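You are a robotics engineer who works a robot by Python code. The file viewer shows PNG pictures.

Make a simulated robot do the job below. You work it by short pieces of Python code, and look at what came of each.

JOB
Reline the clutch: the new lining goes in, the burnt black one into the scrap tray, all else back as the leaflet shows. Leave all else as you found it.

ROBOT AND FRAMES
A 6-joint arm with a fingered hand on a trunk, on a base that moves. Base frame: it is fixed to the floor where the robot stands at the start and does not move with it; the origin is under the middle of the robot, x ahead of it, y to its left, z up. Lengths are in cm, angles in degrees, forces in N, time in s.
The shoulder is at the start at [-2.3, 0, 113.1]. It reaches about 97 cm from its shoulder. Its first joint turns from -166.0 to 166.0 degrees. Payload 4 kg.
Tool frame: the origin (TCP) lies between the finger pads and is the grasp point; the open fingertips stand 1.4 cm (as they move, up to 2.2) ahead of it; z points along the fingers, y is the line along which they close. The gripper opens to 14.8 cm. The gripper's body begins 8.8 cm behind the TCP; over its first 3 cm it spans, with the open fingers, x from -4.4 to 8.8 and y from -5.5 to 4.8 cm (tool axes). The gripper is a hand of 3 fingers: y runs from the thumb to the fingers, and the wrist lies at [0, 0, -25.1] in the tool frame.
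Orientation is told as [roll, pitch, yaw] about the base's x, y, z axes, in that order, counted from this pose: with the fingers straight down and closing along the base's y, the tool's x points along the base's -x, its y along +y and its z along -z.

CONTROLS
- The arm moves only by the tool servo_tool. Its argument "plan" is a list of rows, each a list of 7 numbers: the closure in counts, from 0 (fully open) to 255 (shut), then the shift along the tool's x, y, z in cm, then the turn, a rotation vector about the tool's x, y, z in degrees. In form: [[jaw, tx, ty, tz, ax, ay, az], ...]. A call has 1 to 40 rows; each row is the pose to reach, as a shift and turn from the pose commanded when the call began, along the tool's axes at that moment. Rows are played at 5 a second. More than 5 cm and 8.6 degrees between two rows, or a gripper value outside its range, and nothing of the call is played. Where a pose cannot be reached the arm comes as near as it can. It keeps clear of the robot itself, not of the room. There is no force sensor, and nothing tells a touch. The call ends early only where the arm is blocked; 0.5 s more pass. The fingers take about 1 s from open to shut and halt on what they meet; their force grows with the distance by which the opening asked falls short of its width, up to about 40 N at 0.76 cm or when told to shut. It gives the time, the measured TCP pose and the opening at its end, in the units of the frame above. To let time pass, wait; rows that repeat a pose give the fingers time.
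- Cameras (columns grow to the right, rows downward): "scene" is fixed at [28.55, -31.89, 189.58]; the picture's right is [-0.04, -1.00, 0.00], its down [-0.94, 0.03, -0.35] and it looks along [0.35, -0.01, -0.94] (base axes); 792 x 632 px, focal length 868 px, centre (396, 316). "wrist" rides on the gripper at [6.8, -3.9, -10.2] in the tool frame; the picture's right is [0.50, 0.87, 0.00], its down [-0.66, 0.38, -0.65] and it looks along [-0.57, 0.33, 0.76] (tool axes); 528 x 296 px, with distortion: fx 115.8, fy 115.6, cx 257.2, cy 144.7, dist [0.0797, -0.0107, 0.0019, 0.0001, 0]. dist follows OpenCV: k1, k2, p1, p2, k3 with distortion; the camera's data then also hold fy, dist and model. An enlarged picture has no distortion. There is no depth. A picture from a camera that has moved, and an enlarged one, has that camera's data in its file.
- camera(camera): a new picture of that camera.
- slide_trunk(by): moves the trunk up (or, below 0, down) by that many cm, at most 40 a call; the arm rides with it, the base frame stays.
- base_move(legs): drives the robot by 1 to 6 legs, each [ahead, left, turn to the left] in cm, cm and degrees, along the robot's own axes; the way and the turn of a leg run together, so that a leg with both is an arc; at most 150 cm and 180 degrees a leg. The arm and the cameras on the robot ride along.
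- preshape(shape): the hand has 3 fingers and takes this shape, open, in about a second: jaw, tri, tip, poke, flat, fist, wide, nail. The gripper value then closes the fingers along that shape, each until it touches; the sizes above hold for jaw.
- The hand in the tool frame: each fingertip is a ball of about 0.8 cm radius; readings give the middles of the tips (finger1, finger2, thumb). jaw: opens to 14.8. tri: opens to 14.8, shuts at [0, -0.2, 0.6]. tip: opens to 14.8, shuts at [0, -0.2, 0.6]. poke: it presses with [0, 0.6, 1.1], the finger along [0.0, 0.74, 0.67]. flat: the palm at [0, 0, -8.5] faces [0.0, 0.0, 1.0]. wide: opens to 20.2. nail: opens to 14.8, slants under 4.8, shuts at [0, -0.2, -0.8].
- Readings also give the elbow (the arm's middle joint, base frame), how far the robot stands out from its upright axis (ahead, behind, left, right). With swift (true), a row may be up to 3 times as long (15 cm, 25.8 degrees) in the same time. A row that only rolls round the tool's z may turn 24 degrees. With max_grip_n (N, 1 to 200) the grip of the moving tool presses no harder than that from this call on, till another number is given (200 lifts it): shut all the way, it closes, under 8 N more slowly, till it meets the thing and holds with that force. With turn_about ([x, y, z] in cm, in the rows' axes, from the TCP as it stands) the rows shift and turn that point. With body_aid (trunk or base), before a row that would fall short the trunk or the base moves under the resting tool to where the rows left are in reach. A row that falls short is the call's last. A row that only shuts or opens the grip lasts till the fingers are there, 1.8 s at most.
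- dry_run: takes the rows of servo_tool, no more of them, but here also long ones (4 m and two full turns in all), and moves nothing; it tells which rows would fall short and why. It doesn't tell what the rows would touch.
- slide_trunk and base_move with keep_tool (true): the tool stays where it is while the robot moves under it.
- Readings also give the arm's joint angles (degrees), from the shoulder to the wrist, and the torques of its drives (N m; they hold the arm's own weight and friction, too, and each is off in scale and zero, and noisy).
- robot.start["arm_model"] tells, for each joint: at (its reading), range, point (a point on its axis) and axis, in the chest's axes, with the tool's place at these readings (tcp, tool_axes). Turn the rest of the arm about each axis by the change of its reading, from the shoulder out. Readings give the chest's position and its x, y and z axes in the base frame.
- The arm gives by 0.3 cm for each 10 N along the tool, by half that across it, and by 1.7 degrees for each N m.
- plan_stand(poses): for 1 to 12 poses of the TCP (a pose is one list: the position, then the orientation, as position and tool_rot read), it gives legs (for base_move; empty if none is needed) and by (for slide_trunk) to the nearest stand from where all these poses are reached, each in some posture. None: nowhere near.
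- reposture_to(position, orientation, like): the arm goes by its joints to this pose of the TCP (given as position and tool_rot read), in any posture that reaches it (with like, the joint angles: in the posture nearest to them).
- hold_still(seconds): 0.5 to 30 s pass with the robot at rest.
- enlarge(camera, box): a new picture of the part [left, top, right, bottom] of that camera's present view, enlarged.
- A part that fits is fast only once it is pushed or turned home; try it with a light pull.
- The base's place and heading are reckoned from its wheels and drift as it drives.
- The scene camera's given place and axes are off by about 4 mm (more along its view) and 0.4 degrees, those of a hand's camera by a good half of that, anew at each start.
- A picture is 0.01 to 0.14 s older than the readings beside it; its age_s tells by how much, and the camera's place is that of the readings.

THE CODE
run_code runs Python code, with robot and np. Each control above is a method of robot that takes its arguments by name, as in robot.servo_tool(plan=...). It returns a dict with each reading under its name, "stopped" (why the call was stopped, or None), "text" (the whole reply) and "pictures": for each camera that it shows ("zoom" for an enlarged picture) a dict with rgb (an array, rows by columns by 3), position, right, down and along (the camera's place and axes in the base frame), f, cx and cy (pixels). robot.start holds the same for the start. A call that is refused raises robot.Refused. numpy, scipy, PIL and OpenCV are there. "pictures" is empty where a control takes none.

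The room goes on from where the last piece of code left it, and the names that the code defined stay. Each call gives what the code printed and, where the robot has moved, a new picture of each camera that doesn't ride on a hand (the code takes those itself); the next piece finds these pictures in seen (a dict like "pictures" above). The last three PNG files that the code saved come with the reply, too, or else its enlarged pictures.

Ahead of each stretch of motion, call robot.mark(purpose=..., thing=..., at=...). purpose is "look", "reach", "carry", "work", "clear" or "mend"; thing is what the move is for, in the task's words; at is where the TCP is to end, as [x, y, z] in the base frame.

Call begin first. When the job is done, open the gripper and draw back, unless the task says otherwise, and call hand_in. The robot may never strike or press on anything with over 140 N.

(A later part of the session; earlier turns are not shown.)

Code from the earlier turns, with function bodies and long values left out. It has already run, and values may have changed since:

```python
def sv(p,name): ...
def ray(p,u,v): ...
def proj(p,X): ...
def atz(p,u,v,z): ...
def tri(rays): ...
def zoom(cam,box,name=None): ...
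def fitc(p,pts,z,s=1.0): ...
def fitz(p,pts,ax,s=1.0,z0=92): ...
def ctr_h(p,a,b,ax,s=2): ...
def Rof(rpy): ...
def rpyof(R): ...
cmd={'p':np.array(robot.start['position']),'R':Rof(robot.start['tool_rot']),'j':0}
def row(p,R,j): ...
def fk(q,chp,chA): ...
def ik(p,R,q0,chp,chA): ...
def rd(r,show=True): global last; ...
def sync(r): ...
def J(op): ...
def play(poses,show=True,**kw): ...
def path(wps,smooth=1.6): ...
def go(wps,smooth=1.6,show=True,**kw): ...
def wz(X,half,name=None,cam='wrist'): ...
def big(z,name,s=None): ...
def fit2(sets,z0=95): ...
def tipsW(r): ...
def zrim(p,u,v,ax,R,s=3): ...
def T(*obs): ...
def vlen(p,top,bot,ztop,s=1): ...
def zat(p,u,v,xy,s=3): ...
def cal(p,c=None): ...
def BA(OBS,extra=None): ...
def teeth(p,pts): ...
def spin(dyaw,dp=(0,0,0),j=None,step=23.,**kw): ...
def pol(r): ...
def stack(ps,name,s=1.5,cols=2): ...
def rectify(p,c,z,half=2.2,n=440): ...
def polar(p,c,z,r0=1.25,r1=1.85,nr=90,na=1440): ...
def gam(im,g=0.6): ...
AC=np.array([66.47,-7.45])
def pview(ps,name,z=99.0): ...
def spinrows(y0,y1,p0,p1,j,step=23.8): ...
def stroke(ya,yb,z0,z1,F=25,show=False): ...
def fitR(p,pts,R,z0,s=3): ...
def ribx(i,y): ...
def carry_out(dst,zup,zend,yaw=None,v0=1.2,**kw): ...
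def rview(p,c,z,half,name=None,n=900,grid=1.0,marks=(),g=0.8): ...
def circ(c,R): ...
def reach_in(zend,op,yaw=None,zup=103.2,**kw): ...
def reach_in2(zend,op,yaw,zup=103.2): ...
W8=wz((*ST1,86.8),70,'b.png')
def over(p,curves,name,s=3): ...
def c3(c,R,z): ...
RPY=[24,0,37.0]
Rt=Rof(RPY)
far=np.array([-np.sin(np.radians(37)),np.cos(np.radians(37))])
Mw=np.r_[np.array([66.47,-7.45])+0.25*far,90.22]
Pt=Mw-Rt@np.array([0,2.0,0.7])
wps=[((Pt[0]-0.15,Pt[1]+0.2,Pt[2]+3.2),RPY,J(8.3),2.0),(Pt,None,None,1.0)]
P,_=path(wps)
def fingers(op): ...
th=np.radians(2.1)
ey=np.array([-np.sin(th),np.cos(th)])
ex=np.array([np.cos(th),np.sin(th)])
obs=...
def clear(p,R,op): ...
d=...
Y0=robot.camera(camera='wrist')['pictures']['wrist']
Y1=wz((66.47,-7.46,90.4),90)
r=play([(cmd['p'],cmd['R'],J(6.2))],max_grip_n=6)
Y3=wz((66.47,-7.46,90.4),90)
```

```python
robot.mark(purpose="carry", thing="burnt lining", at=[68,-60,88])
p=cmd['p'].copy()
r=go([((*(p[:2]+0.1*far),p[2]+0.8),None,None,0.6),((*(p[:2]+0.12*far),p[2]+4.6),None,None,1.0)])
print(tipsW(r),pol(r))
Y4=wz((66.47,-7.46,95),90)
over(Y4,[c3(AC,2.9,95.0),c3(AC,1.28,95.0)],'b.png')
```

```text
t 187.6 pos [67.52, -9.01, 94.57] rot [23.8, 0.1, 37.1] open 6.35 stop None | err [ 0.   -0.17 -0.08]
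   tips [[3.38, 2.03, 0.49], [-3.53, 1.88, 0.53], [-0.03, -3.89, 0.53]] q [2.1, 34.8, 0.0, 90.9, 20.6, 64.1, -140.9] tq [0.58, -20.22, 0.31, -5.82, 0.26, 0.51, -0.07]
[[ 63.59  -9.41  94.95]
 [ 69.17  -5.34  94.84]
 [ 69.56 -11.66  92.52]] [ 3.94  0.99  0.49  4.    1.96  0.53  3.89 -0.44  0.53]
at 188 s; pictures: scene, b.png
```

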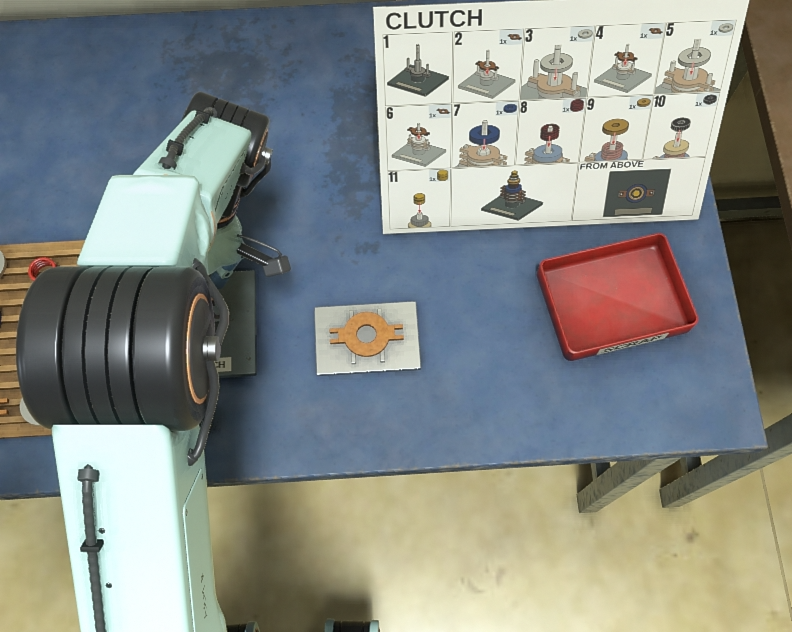

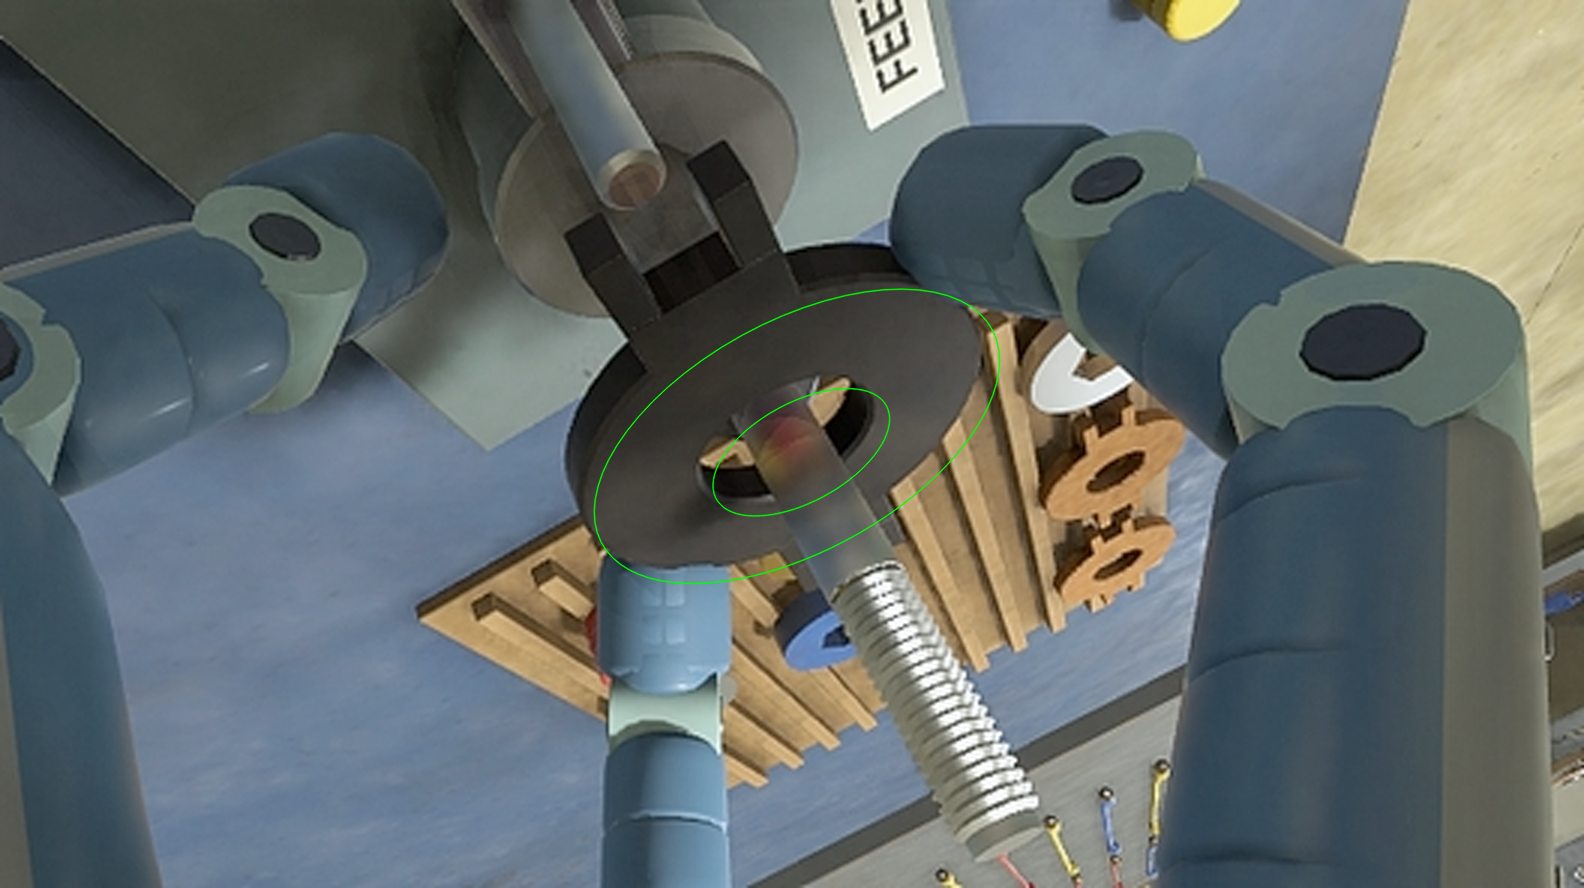

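```python
p=cmd['p'].copy()
wps=[((*(p[:2]+0.15*far),102.8),None,None,2.2),((67.3,-16,103.8),[20,0,33],None,3.5),((67.6,-52,97.5),[2,0,14],None,4.4),((68.2,-60.6,94),[0,0,12],None,3.5),((68.2,-60.8,90),None,None,2.5),((68.2,-60.8,88.2),None,None,1.0)]
P,_=path(wps);d=robot.dry_run(plan=[row(*c) for c in P]);print(len(P),d['text'])
if 'every row is in reach' in d['text']:
    robot.mark(purpose="carry", thing="burnt lining", at=[68.2,-60.8,88.2])
    r=go(wps);print(pol(r))
    Y5=robot.camera(camera='wrist')['pictures']['wrist']; big(Y5,'a.png')
```

```text
22 every row is in reach
fingertips at the last pose, as now bent (base frame): [[64.5, -59.6, 87.7], [71.2, -58.3, 87.7], [69.0, -64.7, 87.6]]
t 192.5 pos [68.16, -60.79, 88.26] rot [0.1, 0.0, 12.0] open 6.23 stop None | err [-0.04  0.01  0.06]
   tips [[3.39, 1.99, 0.62], [-3.4, 1.99, 0.59], [-0.03, -3.89, 0.53]] q [42.7, 59.2, 0.0, 52.6, 5.6, 62.9, -146.9] tq [2.0, -25.7, 0.03, -6.74, 0.06, 0.01, -0.04]
[ 3.93  0.41  0.62  3.94 -0.34  0.59  3.89 -0.44  0.53]
at 193 s; pictures: scene, a.png
```

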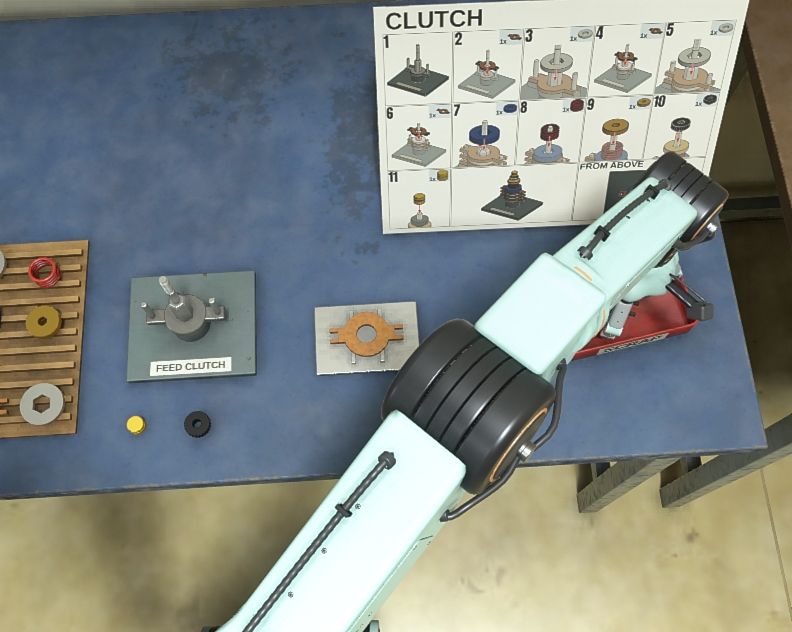

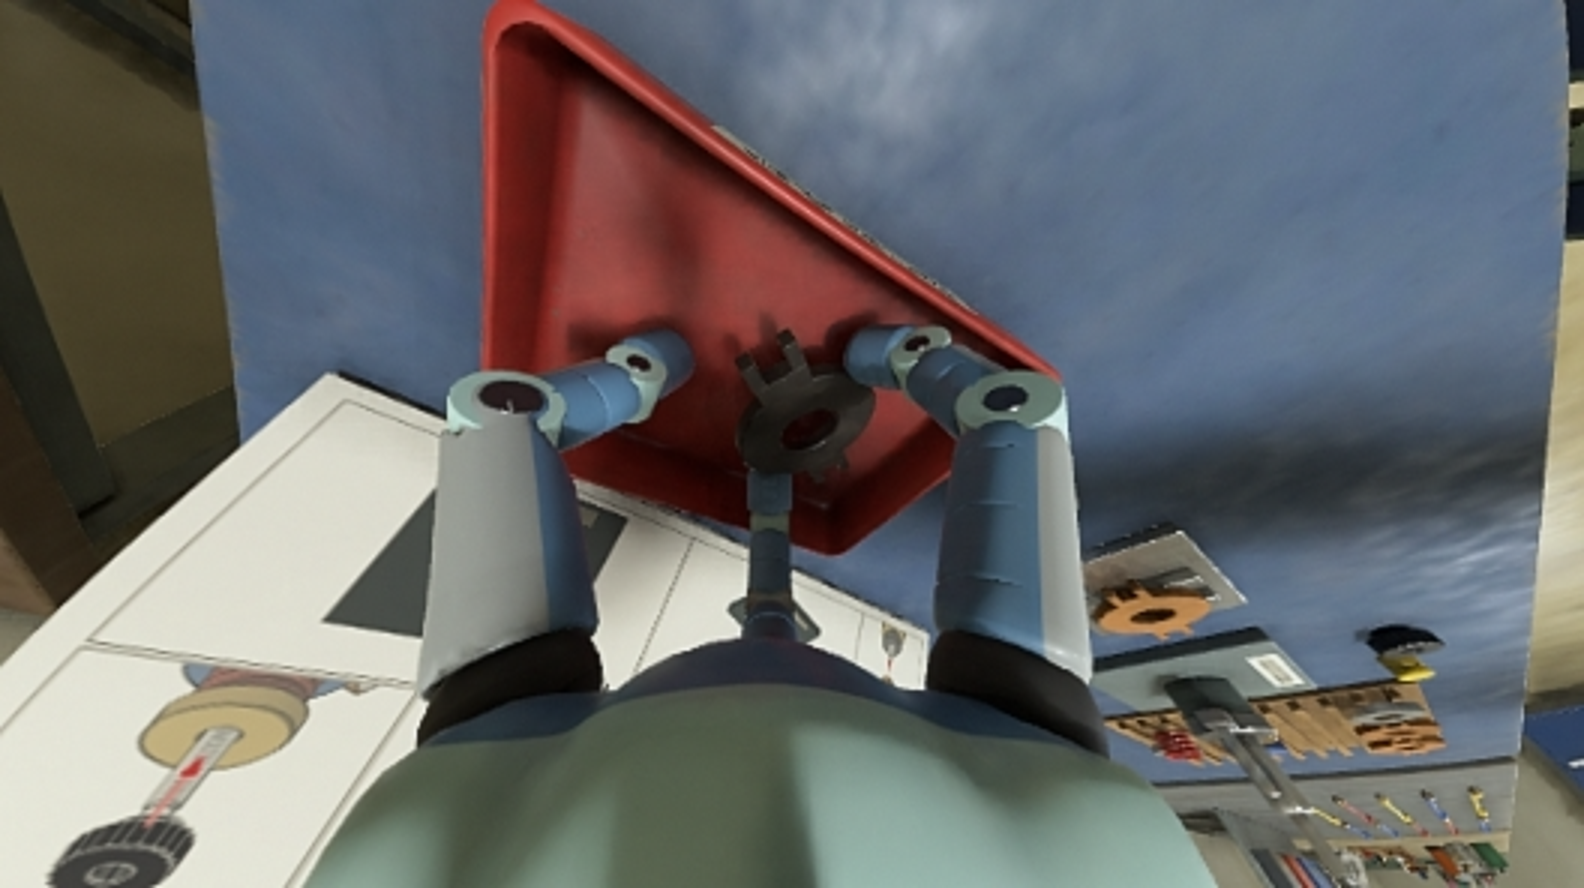

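```python
robot.mark(purpose="clear", thing="burnt lining", at=[68.2,-60.5,93])
r=play([(cmd['p'],cmd['R'],J(7.7))],show=False)
NEW=np.array([64.2,-29.6])
robot.mark(purpose="reach", thing="new lining", at=[*NEW,90.5])
p=cmd['p'].copy()
r=go([((*p[:2],92.5),None,None,2.5),((67.6,-56,95.5),15,None,4),((64.4,-32,94),31,J(7.4),4.2),((*NEW,92.5),32.1,None,3),((*NEW,90.3),None,None,1.8)])
Z0=wz((*NEW,87.1),75)
big(Z0,'a.png');rview(Z0,NEW,87.1,5.5,'b.png')
Z1=wz((68.3,-60,85.5),90,'c.png',cam='scene')
```

```text
t 196.7 pos [64.1, -29.64, 90.22] rot [-0.1, 0.0, 32.0] open 7.47 stop None | err [-0.1  -0.04 -0.08]
   tips [[3.8, 2.26, 0.65], [-3.81, 2.3, 0.61], [-0.01, -4.56, 0.54]] q [17.8, 29.2, 0.0, 108.0, 3.7, 35.9, -142.6] tq [1.79, -18.16, 0.13, -4.56, 0.1, 0.06, -0.09]
at 197 s; pictures: scene, a.png, b.png, c.png
```

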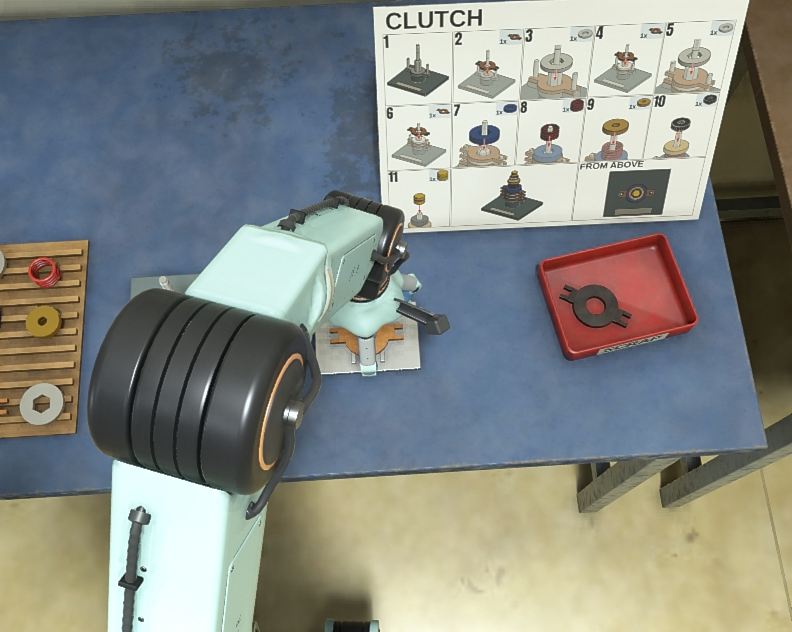

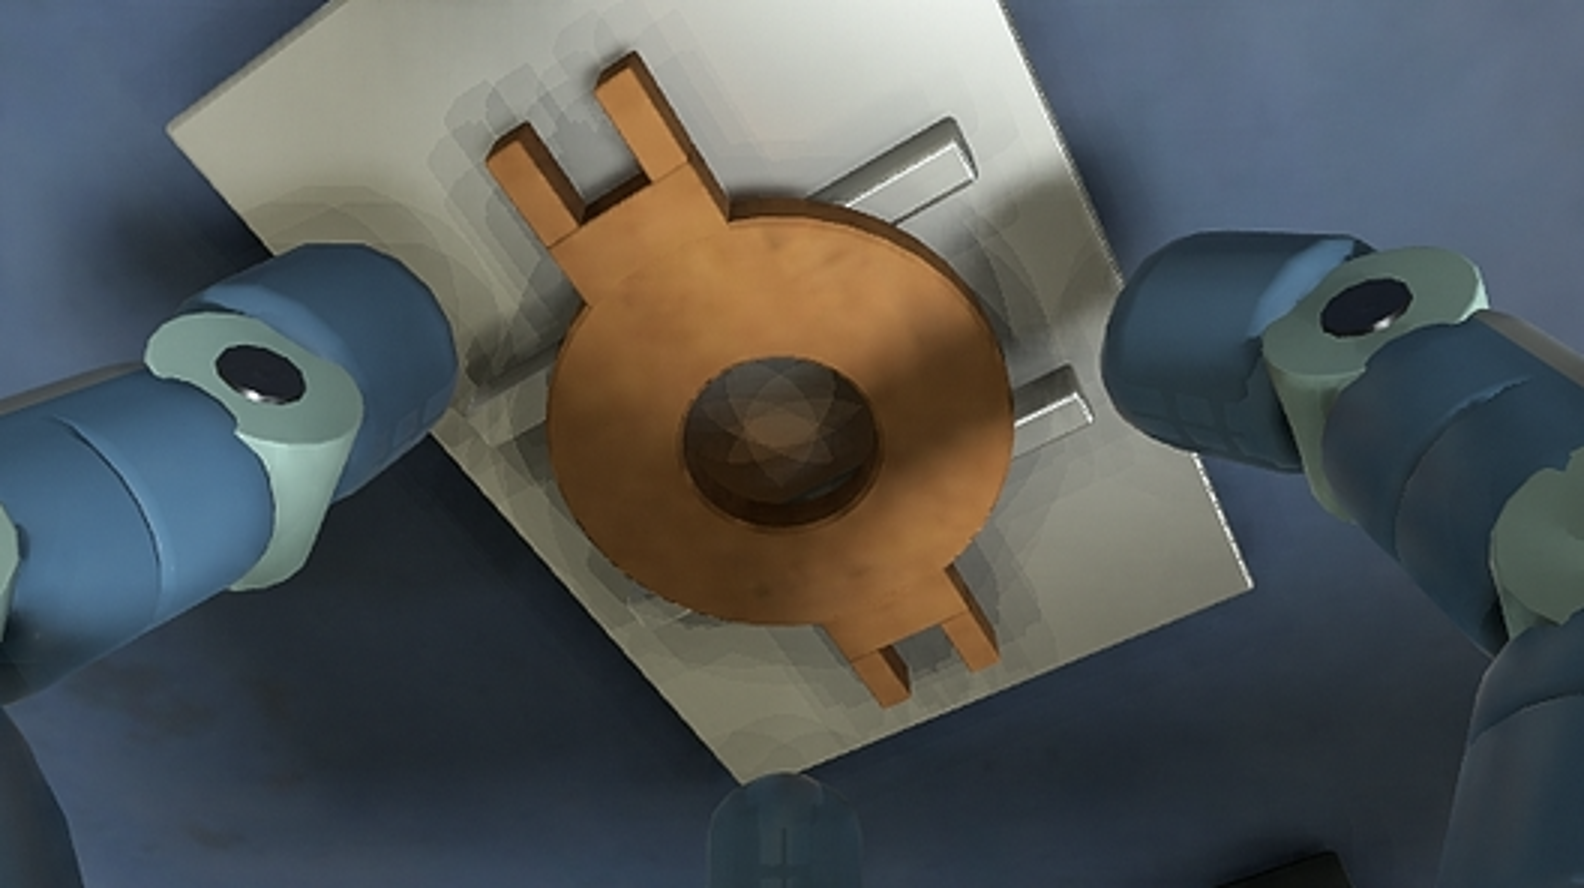

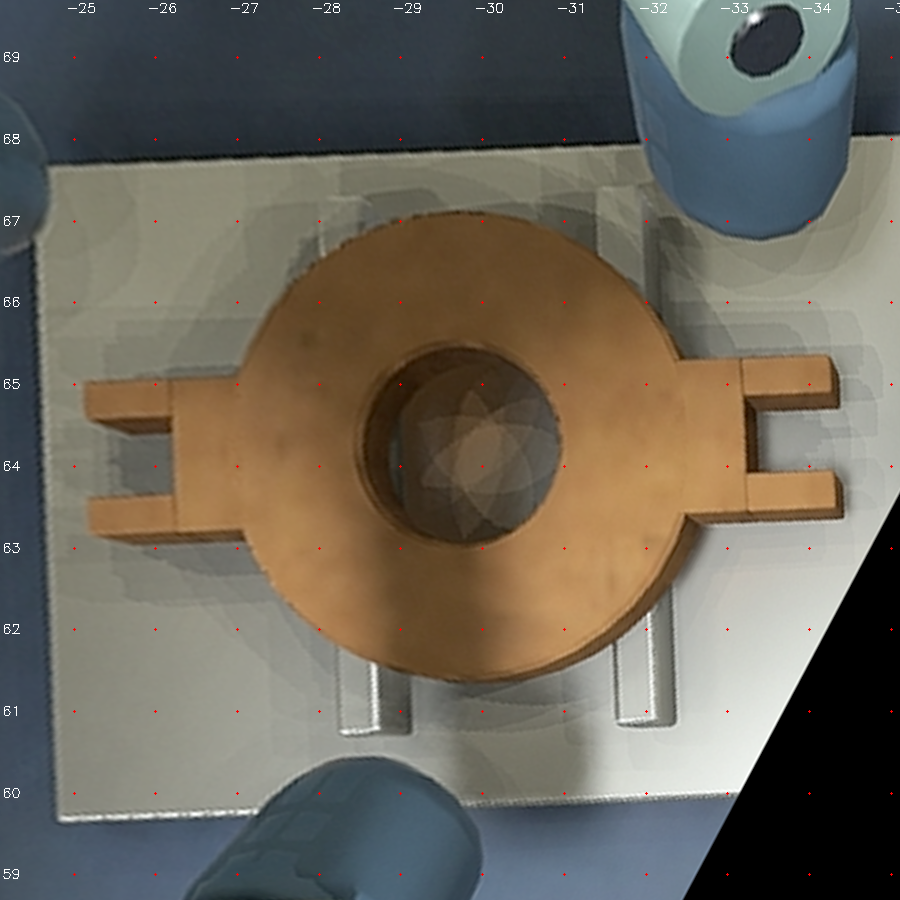

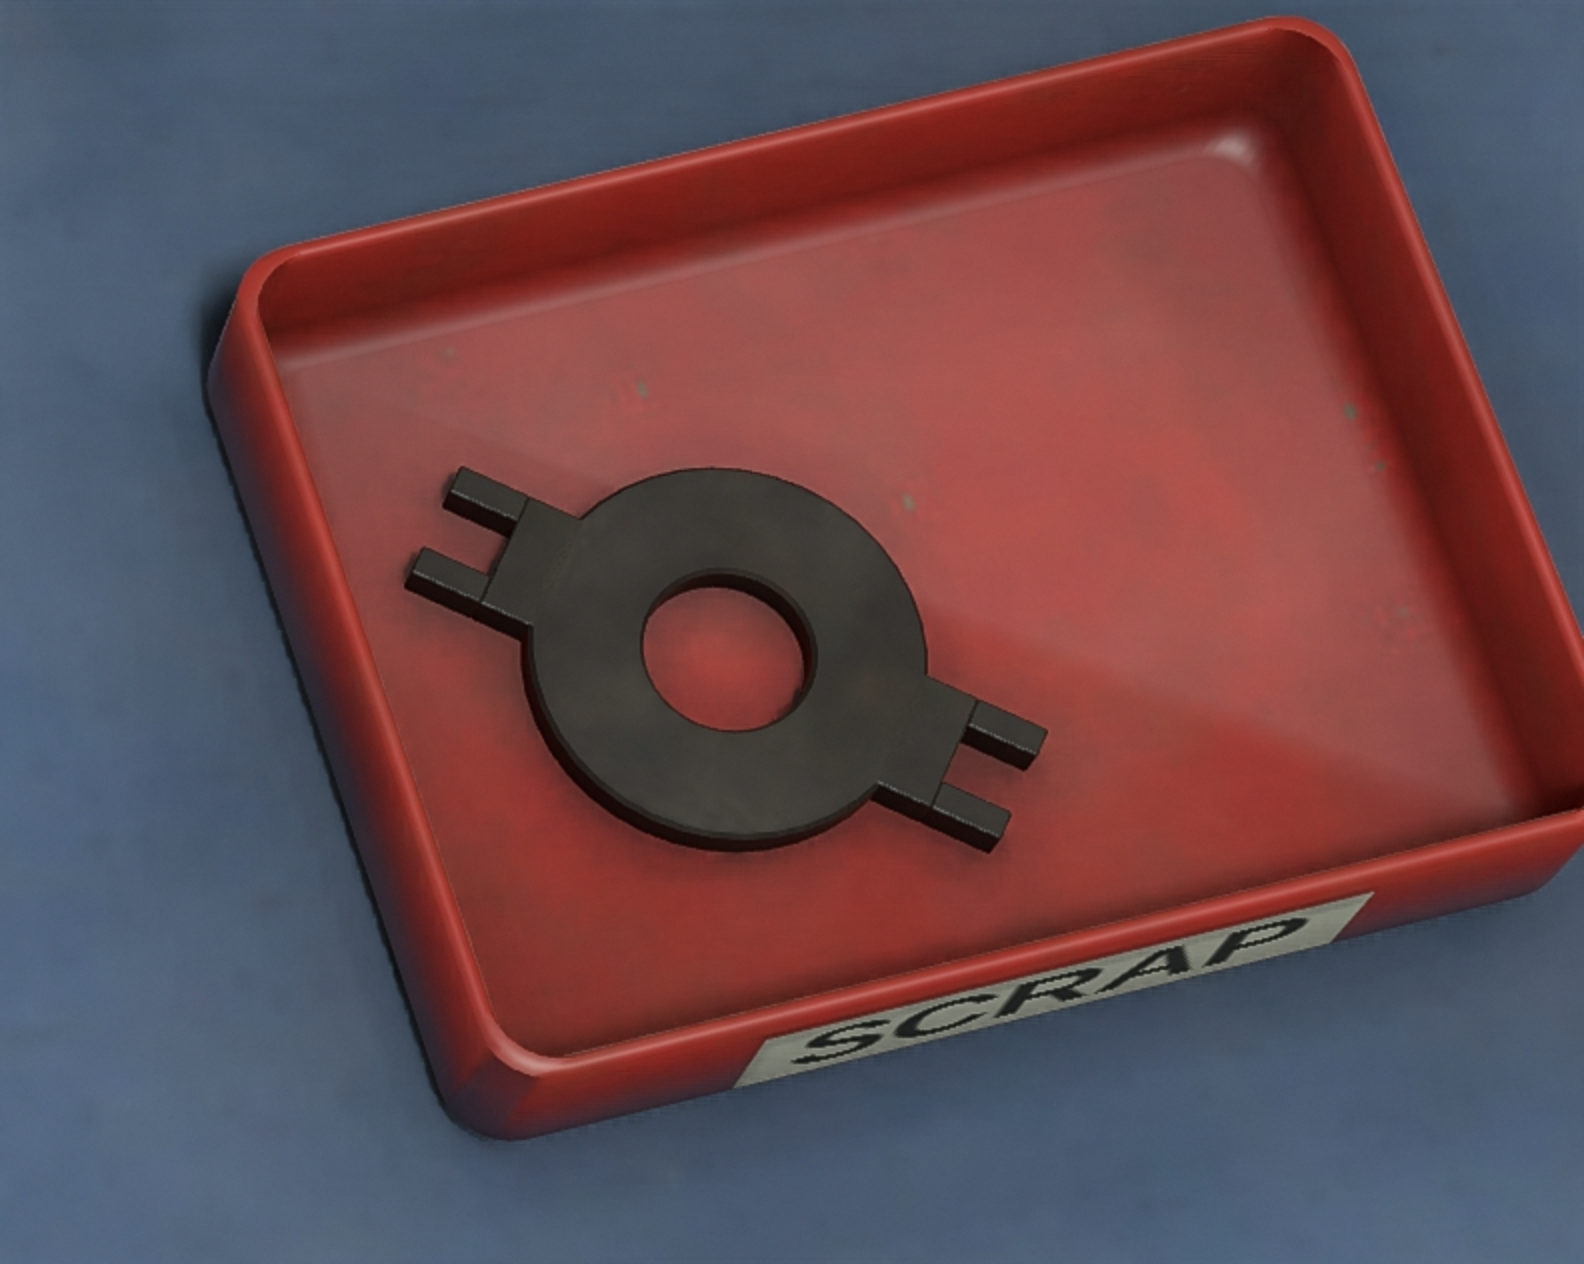

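```python
NEW=np.array([64.3,-29.68])
robot.mark(purpose="reach", thing="new lining", at=[*NEW,87.6])
r=go([((*NEW,87.65),None,J(7.1),1.3)],show=False)
r=play([(cmd['p'],cmd['R'],255)],max_grip_n=9);print(pol(r))
Z2=wz((*NEW,87.05),90);big(Z2,'a.png');rview(Z2,NEW,87.05,5.5,'b.png')
```

```text
t 199.2 pos [64.35, -29.75, 87.67] rot [-0.1, 0.0, 32.0] open 5.38 stop None | err [ 0.05 -0.07  0.02]
   tips [[2.98, 1.65, 0.54], [-3.12, 1.69, 0.51], [0.02, -3.31, 0.49]] q [17.7, 32.3, 0.0, 107.7, 4.0, 33.0, -142.8] tq [1.2, -18.65, 0.18, -4.36, 0.04, 0.08, -0.02]
[ 3.41 -1.03  0.54  3.55  1.56  0.51  3.31  0.35  0.49]
at 199 s; pictures: scene, a.png, b.png
```

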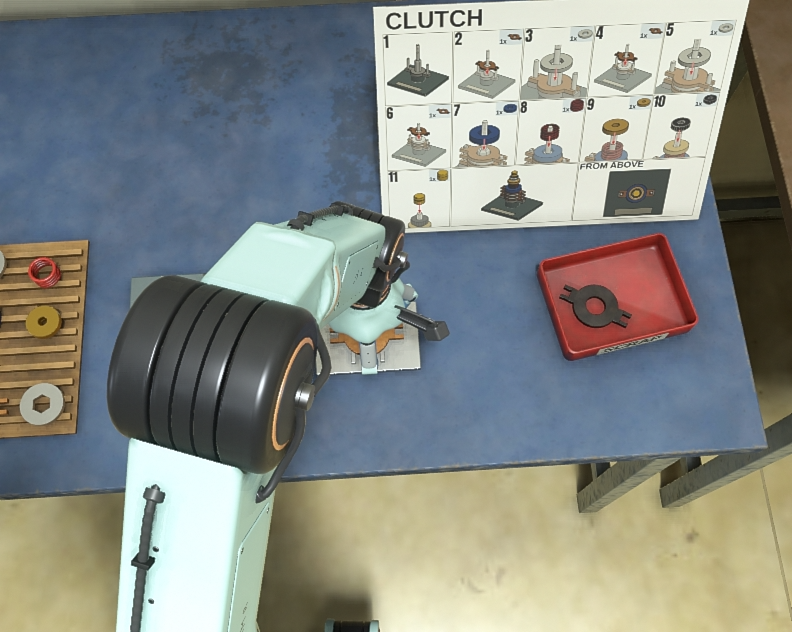

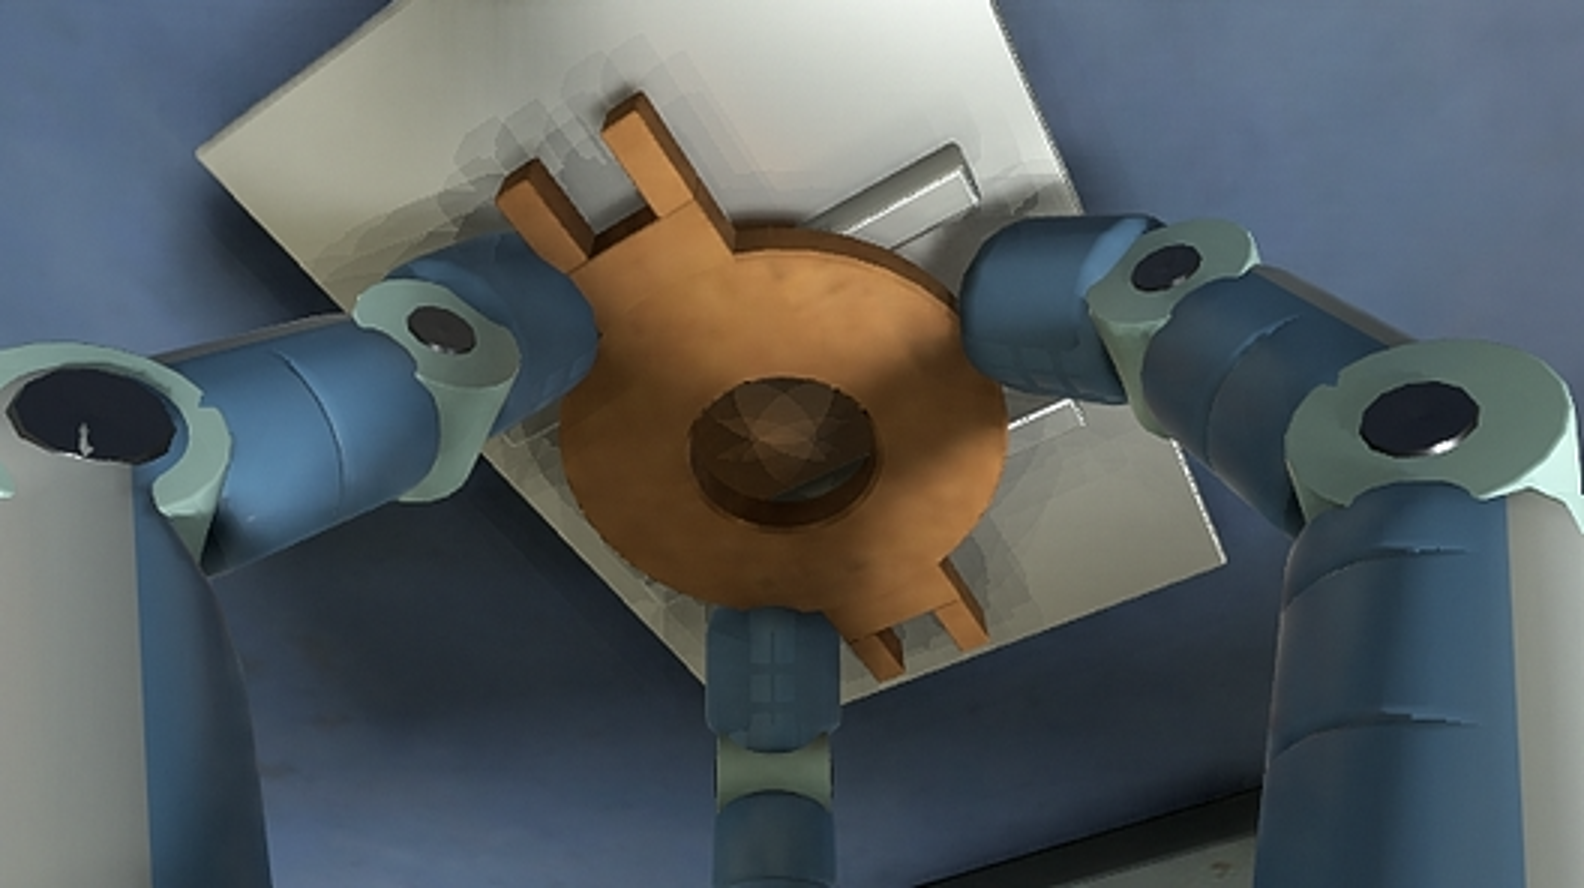

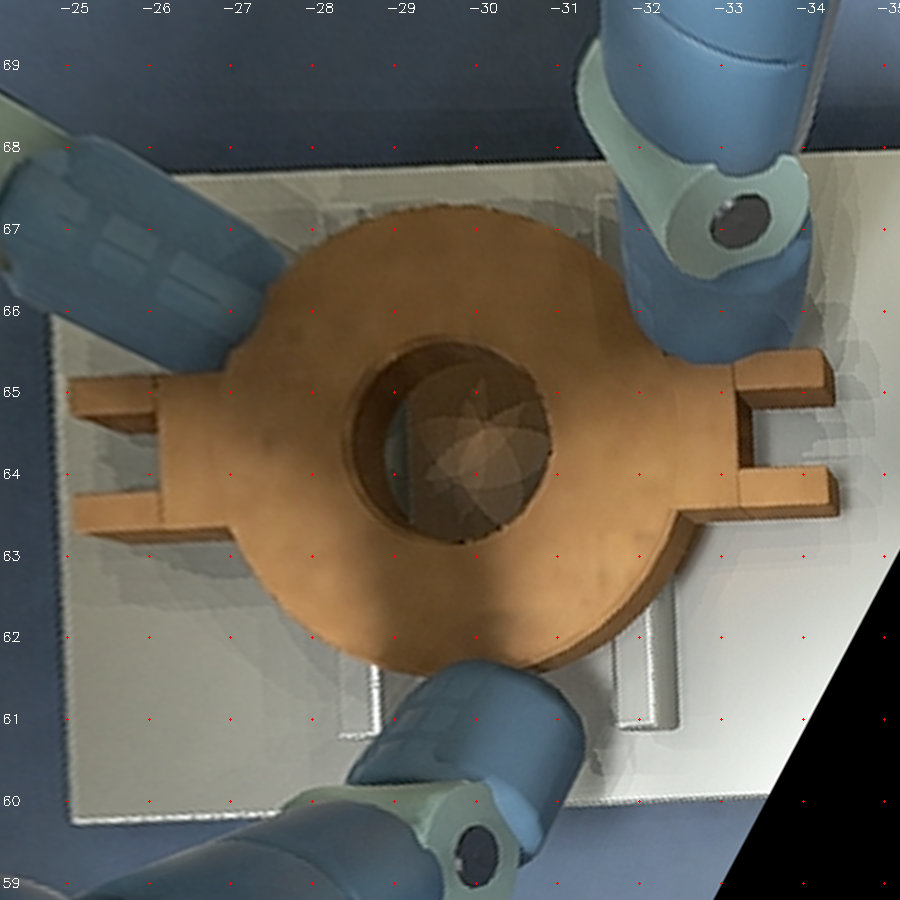

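```python
def carry_in(xy,zend,yaw=None,zup=103.2,v=2.6,**kw):
    p=cmd['p'];xy=np.array(xy);d=xy-p[:2];u=d/np.linalg.norm(d);y0=cmd['yaw'];yaw=y0 if yaw is None else yaw
    w=[((*p[:2],p[2]+1.0),None,None,0.8),((*p[:2],p[2]+3.5),None,None,2.2),((*(p[:2]+u*2),p[2]+9),y0+0.15*(yaw-y0),None,4),((*(xy-u*7.5),zup+0.3),y0+0.75*(yaw-y0),None,4),((*xy,zup+0.7),yaw,None,3.3),((*xy,zup-0.5),None,None,1.6)]
    if zend<zup-3: w+=[((*xy,zend+1.2),None,None,v)]
    w+=[((*xy,zend),None,None,1.0)]
    return go(w,**kw)
G=np.array([66.40,-7.52])
robot.mark(purpose="carry", thing="new lining", at=[*G,91.9])
r=carry_in(G,95.9);print(pol(r))
Z3=wz((*AC,94.5),80);big(Z3,'a.png')
zt=r['position'][2]-0.62
rview(Z3,AC,zt,5.5,'b.png');rview(Z3,AC,93.5,5.5,'c.png')
```

```text
t 202.7 pos [66.37, -7.6, 95.88] rot [-0.1, 0.0, 32.0] open 5.37 stop None | err [-0.03 -0.08 -0.02]
   tips [[2.98, 1.65, 0.54], [-3.11, 1.72, 0.56], [-0.02, -3.21, 0.46]] q [-8.9, 23.7, 0.0, 105.3, -1.7, 43.8, -111.7] tq [-0.08, -17.98, 0.05, -5.16, -0.05, 0.07, -0.03]
[ 3.41 -1.03  0.54  3.55  1.06  0.56  3.21 -0.36  0.46]
at 203 s; pictures: scene, a.png, b.png, c.png
```

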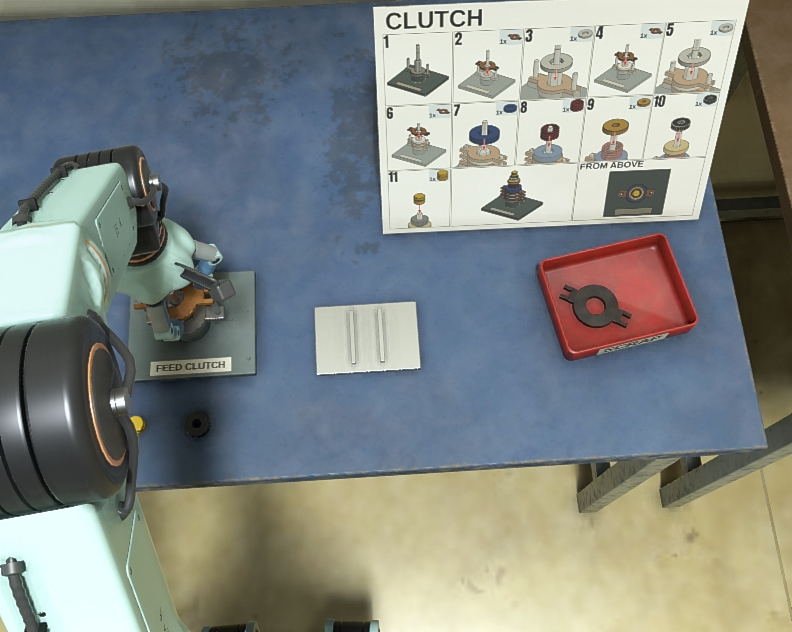

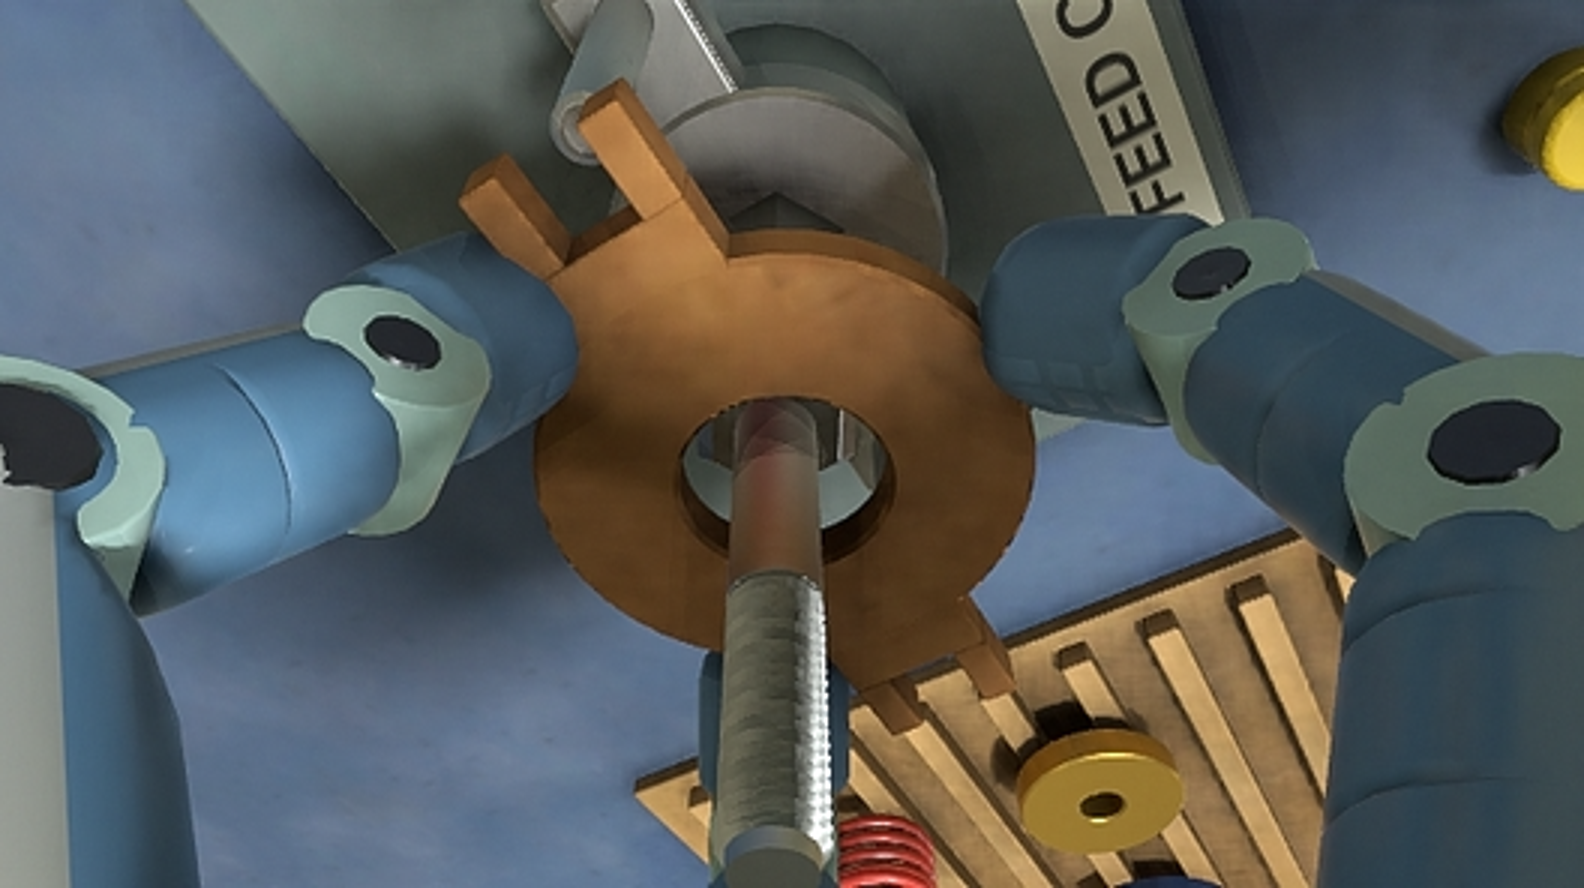

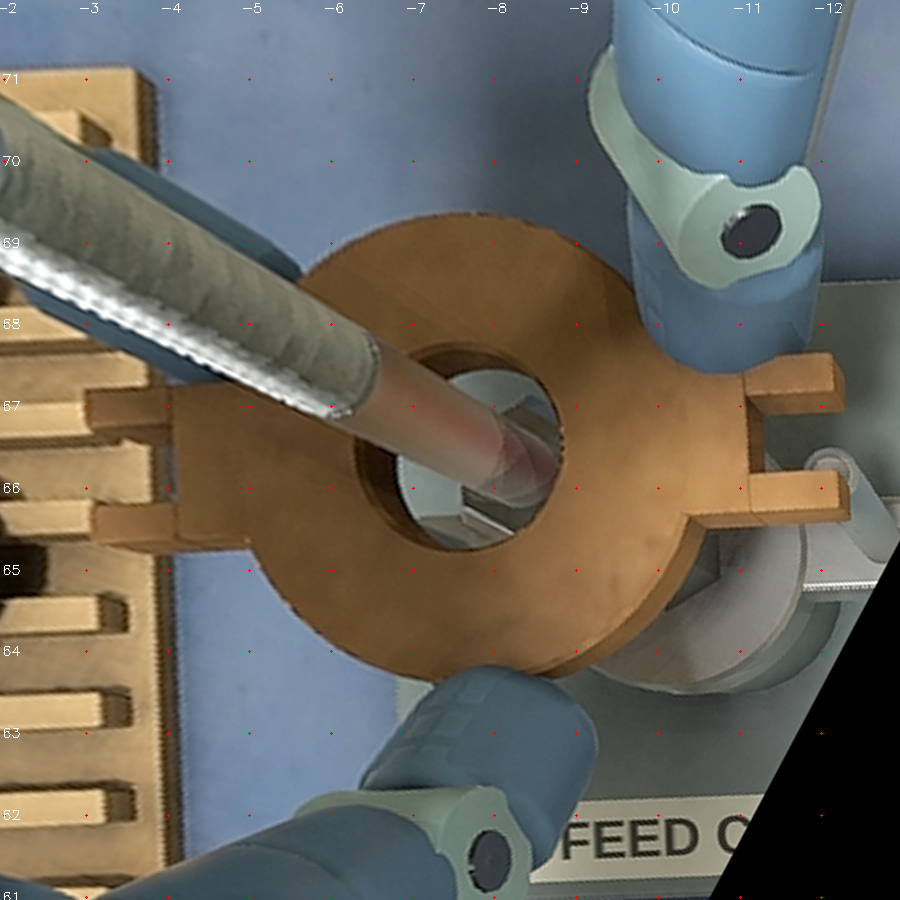

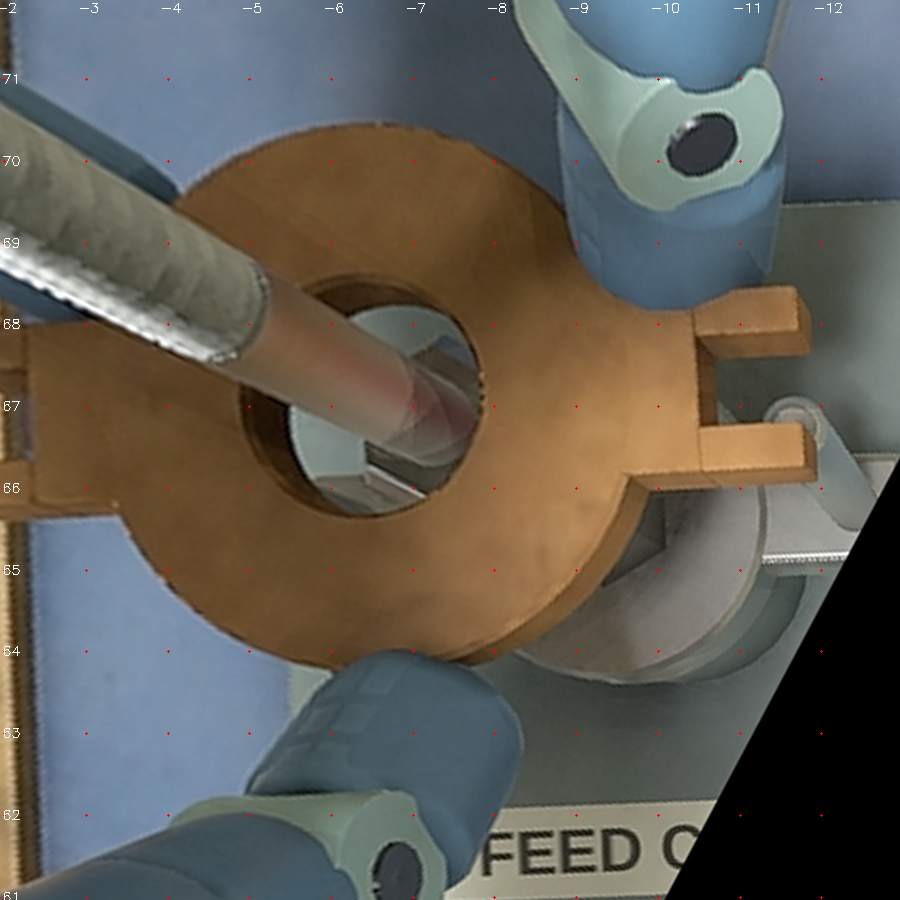

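```python
AC=np.array([66.54,-7.55])
G=np.array([66.45,-7.53])
r=go([((*G,95.2),31.7,None,0.6),((*G,93.8),None,None,0.6),((*G,91.92),None,None,0.9)]);print(pol(r))
Z4=wz((*AC,91.3),90);big(Z4,'a.png')
```

```text
t 204.7 pos [66.46, -7.55, 91.93] rot [-0.1, -0.1, 31.5] open 5.35 stop None | err [ 0.01 -0.02  0.01]
   tips [[2.89, 1.69, 0.53], [-3.11, 1.72, 0.56], [-0.02, -3.21, 0.46]] q [-8.8, 27.7, 0.0, 106.5, -1.9, 38.6, -111.1] tq [-1.52, -17.08, -0.18, -4.9, 0.5, -0.01, -0.03]
[ 3.35  0.32  0.53  3.55  1.06  0.56  3.21 -0.36  0.46]
at 205 s; pictures: scene, a.png
```

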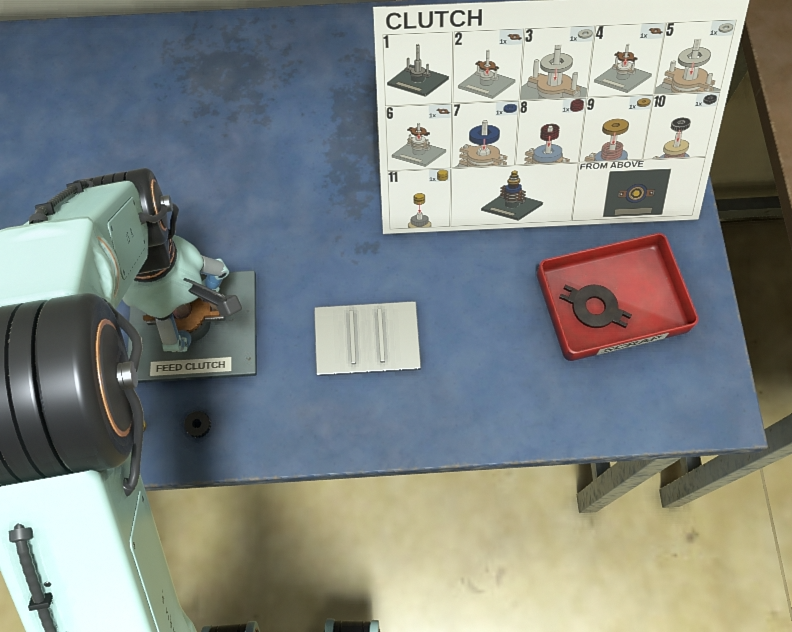

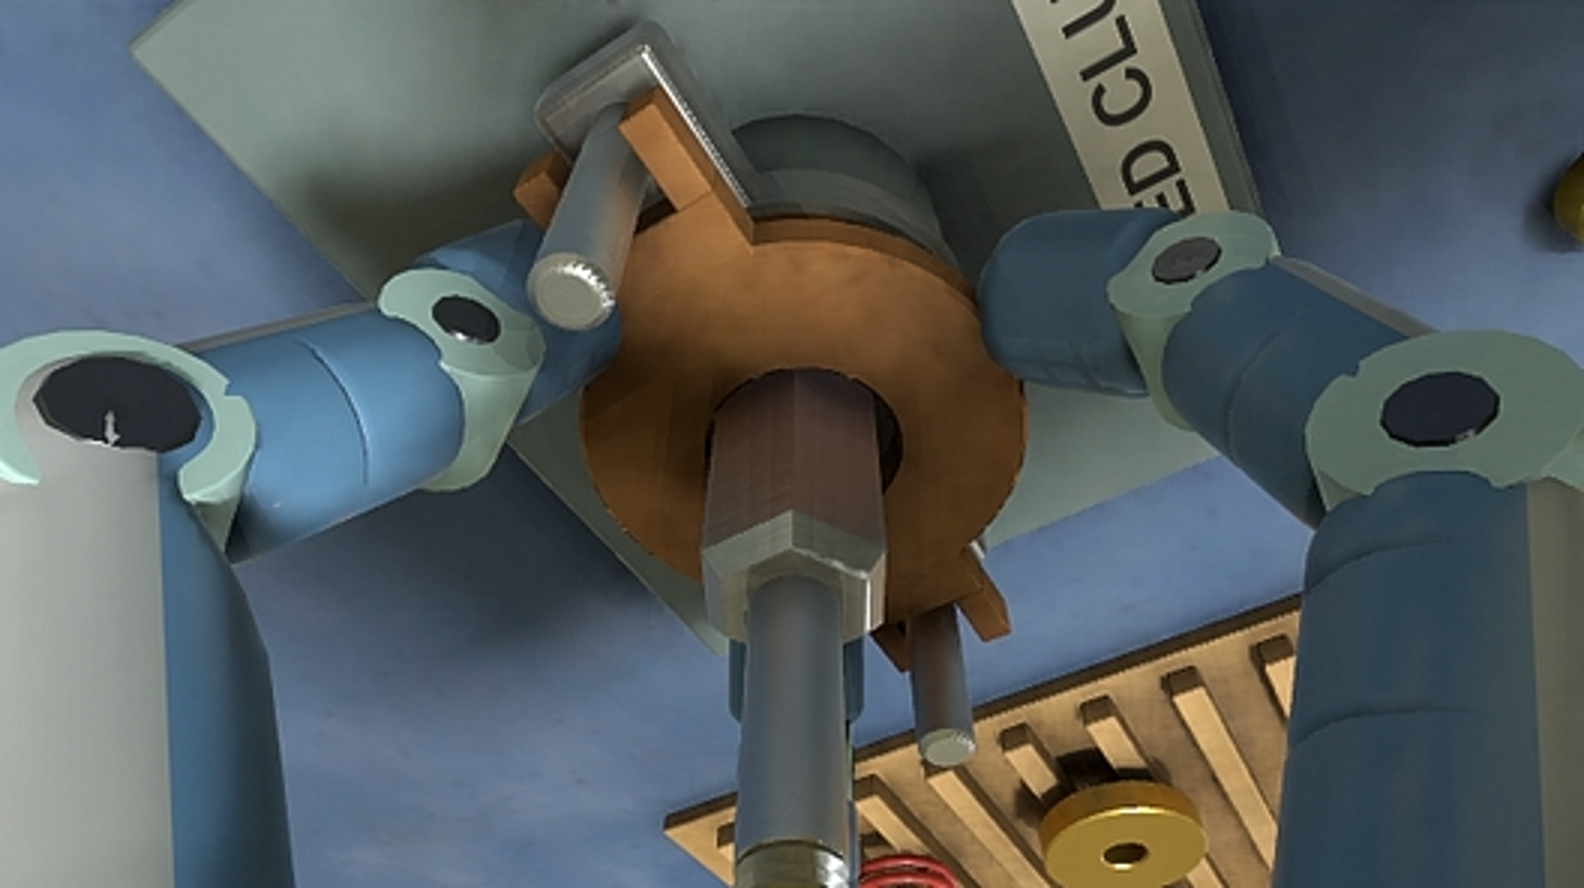

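```python
robot.mark(purpose="clear", thing="new lining", at=[*G,103])
r=play([(cmd['p'],cmd['R'],J(6.7))]);print(pol(r))
Z5=wz((*AC,91.3),90);over(Z5,[c3(AC,2.9,90.4),c3(AC,1.28,90.4)],'a.png')
for n in ['CAPpose','NUTpose','WASpose','SPRpose','BLUpose','L3pose','ST2pose','L2pose','ST1pose']:
    v=globals()[n]
    print(n,(v['position'],v['tool_rot']) if isinstance(v,dict) else v)
rview(W8,(56.49,9.92),86.8,4,'b.png')
```

```text
t 205.6 pos [66.36, -7.56, 91.76] rot [-0.1, -0.1, 31.5] open 6.85 stop None | err [-0.09 -0.03 -0.16]
   tips [[3.53, 2.13, 0.51], [-3.74, 2.2, 0.51], [0.0, -4.16, 0.48]] q [-8.9, 27.7, 0.0, 106.5, -1.9, 38.6, -111.0] tq [0.1, -17.43, 0.28, -5.27, -0.08, 0.09, -0.05]
[ 4.12  1.11  0.51  4.34 -0.47  0.51  4.16  0.    0.48]
CAPpose ([53.62, -1.18, 86.47], [-0.1, 0.1, 31.6])
NUTpose ([53.63, -8.62, 86.58], [0.0, 0.1, 31.7])
WASpose ([66.96, 11.14, 87.86], [0.1, 0.0, 31.7])
SPRpose ([73.54, 11.53, 88.14], [0.1, 0.2, 31.8])
BLUpose ([67.58, 19.48, 87.73], [0.0, 0.2, 31.8])
L3pose ([55.75, 28.64, 87.52], [0.0, 0.1, 31.7])
ST2pose ([75.15, 19.43, 87.46], [-0.3, 0.0, -27.6])
L2pose ([56.04, 18.74, 87.45], [-0.2, -0.1, 32.1])
ST1pose ([56.5, 9.92, 87.53], [-0.2, -0.1, 32.2])
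at 206 s; pictures: scene, a.png, b.png
```

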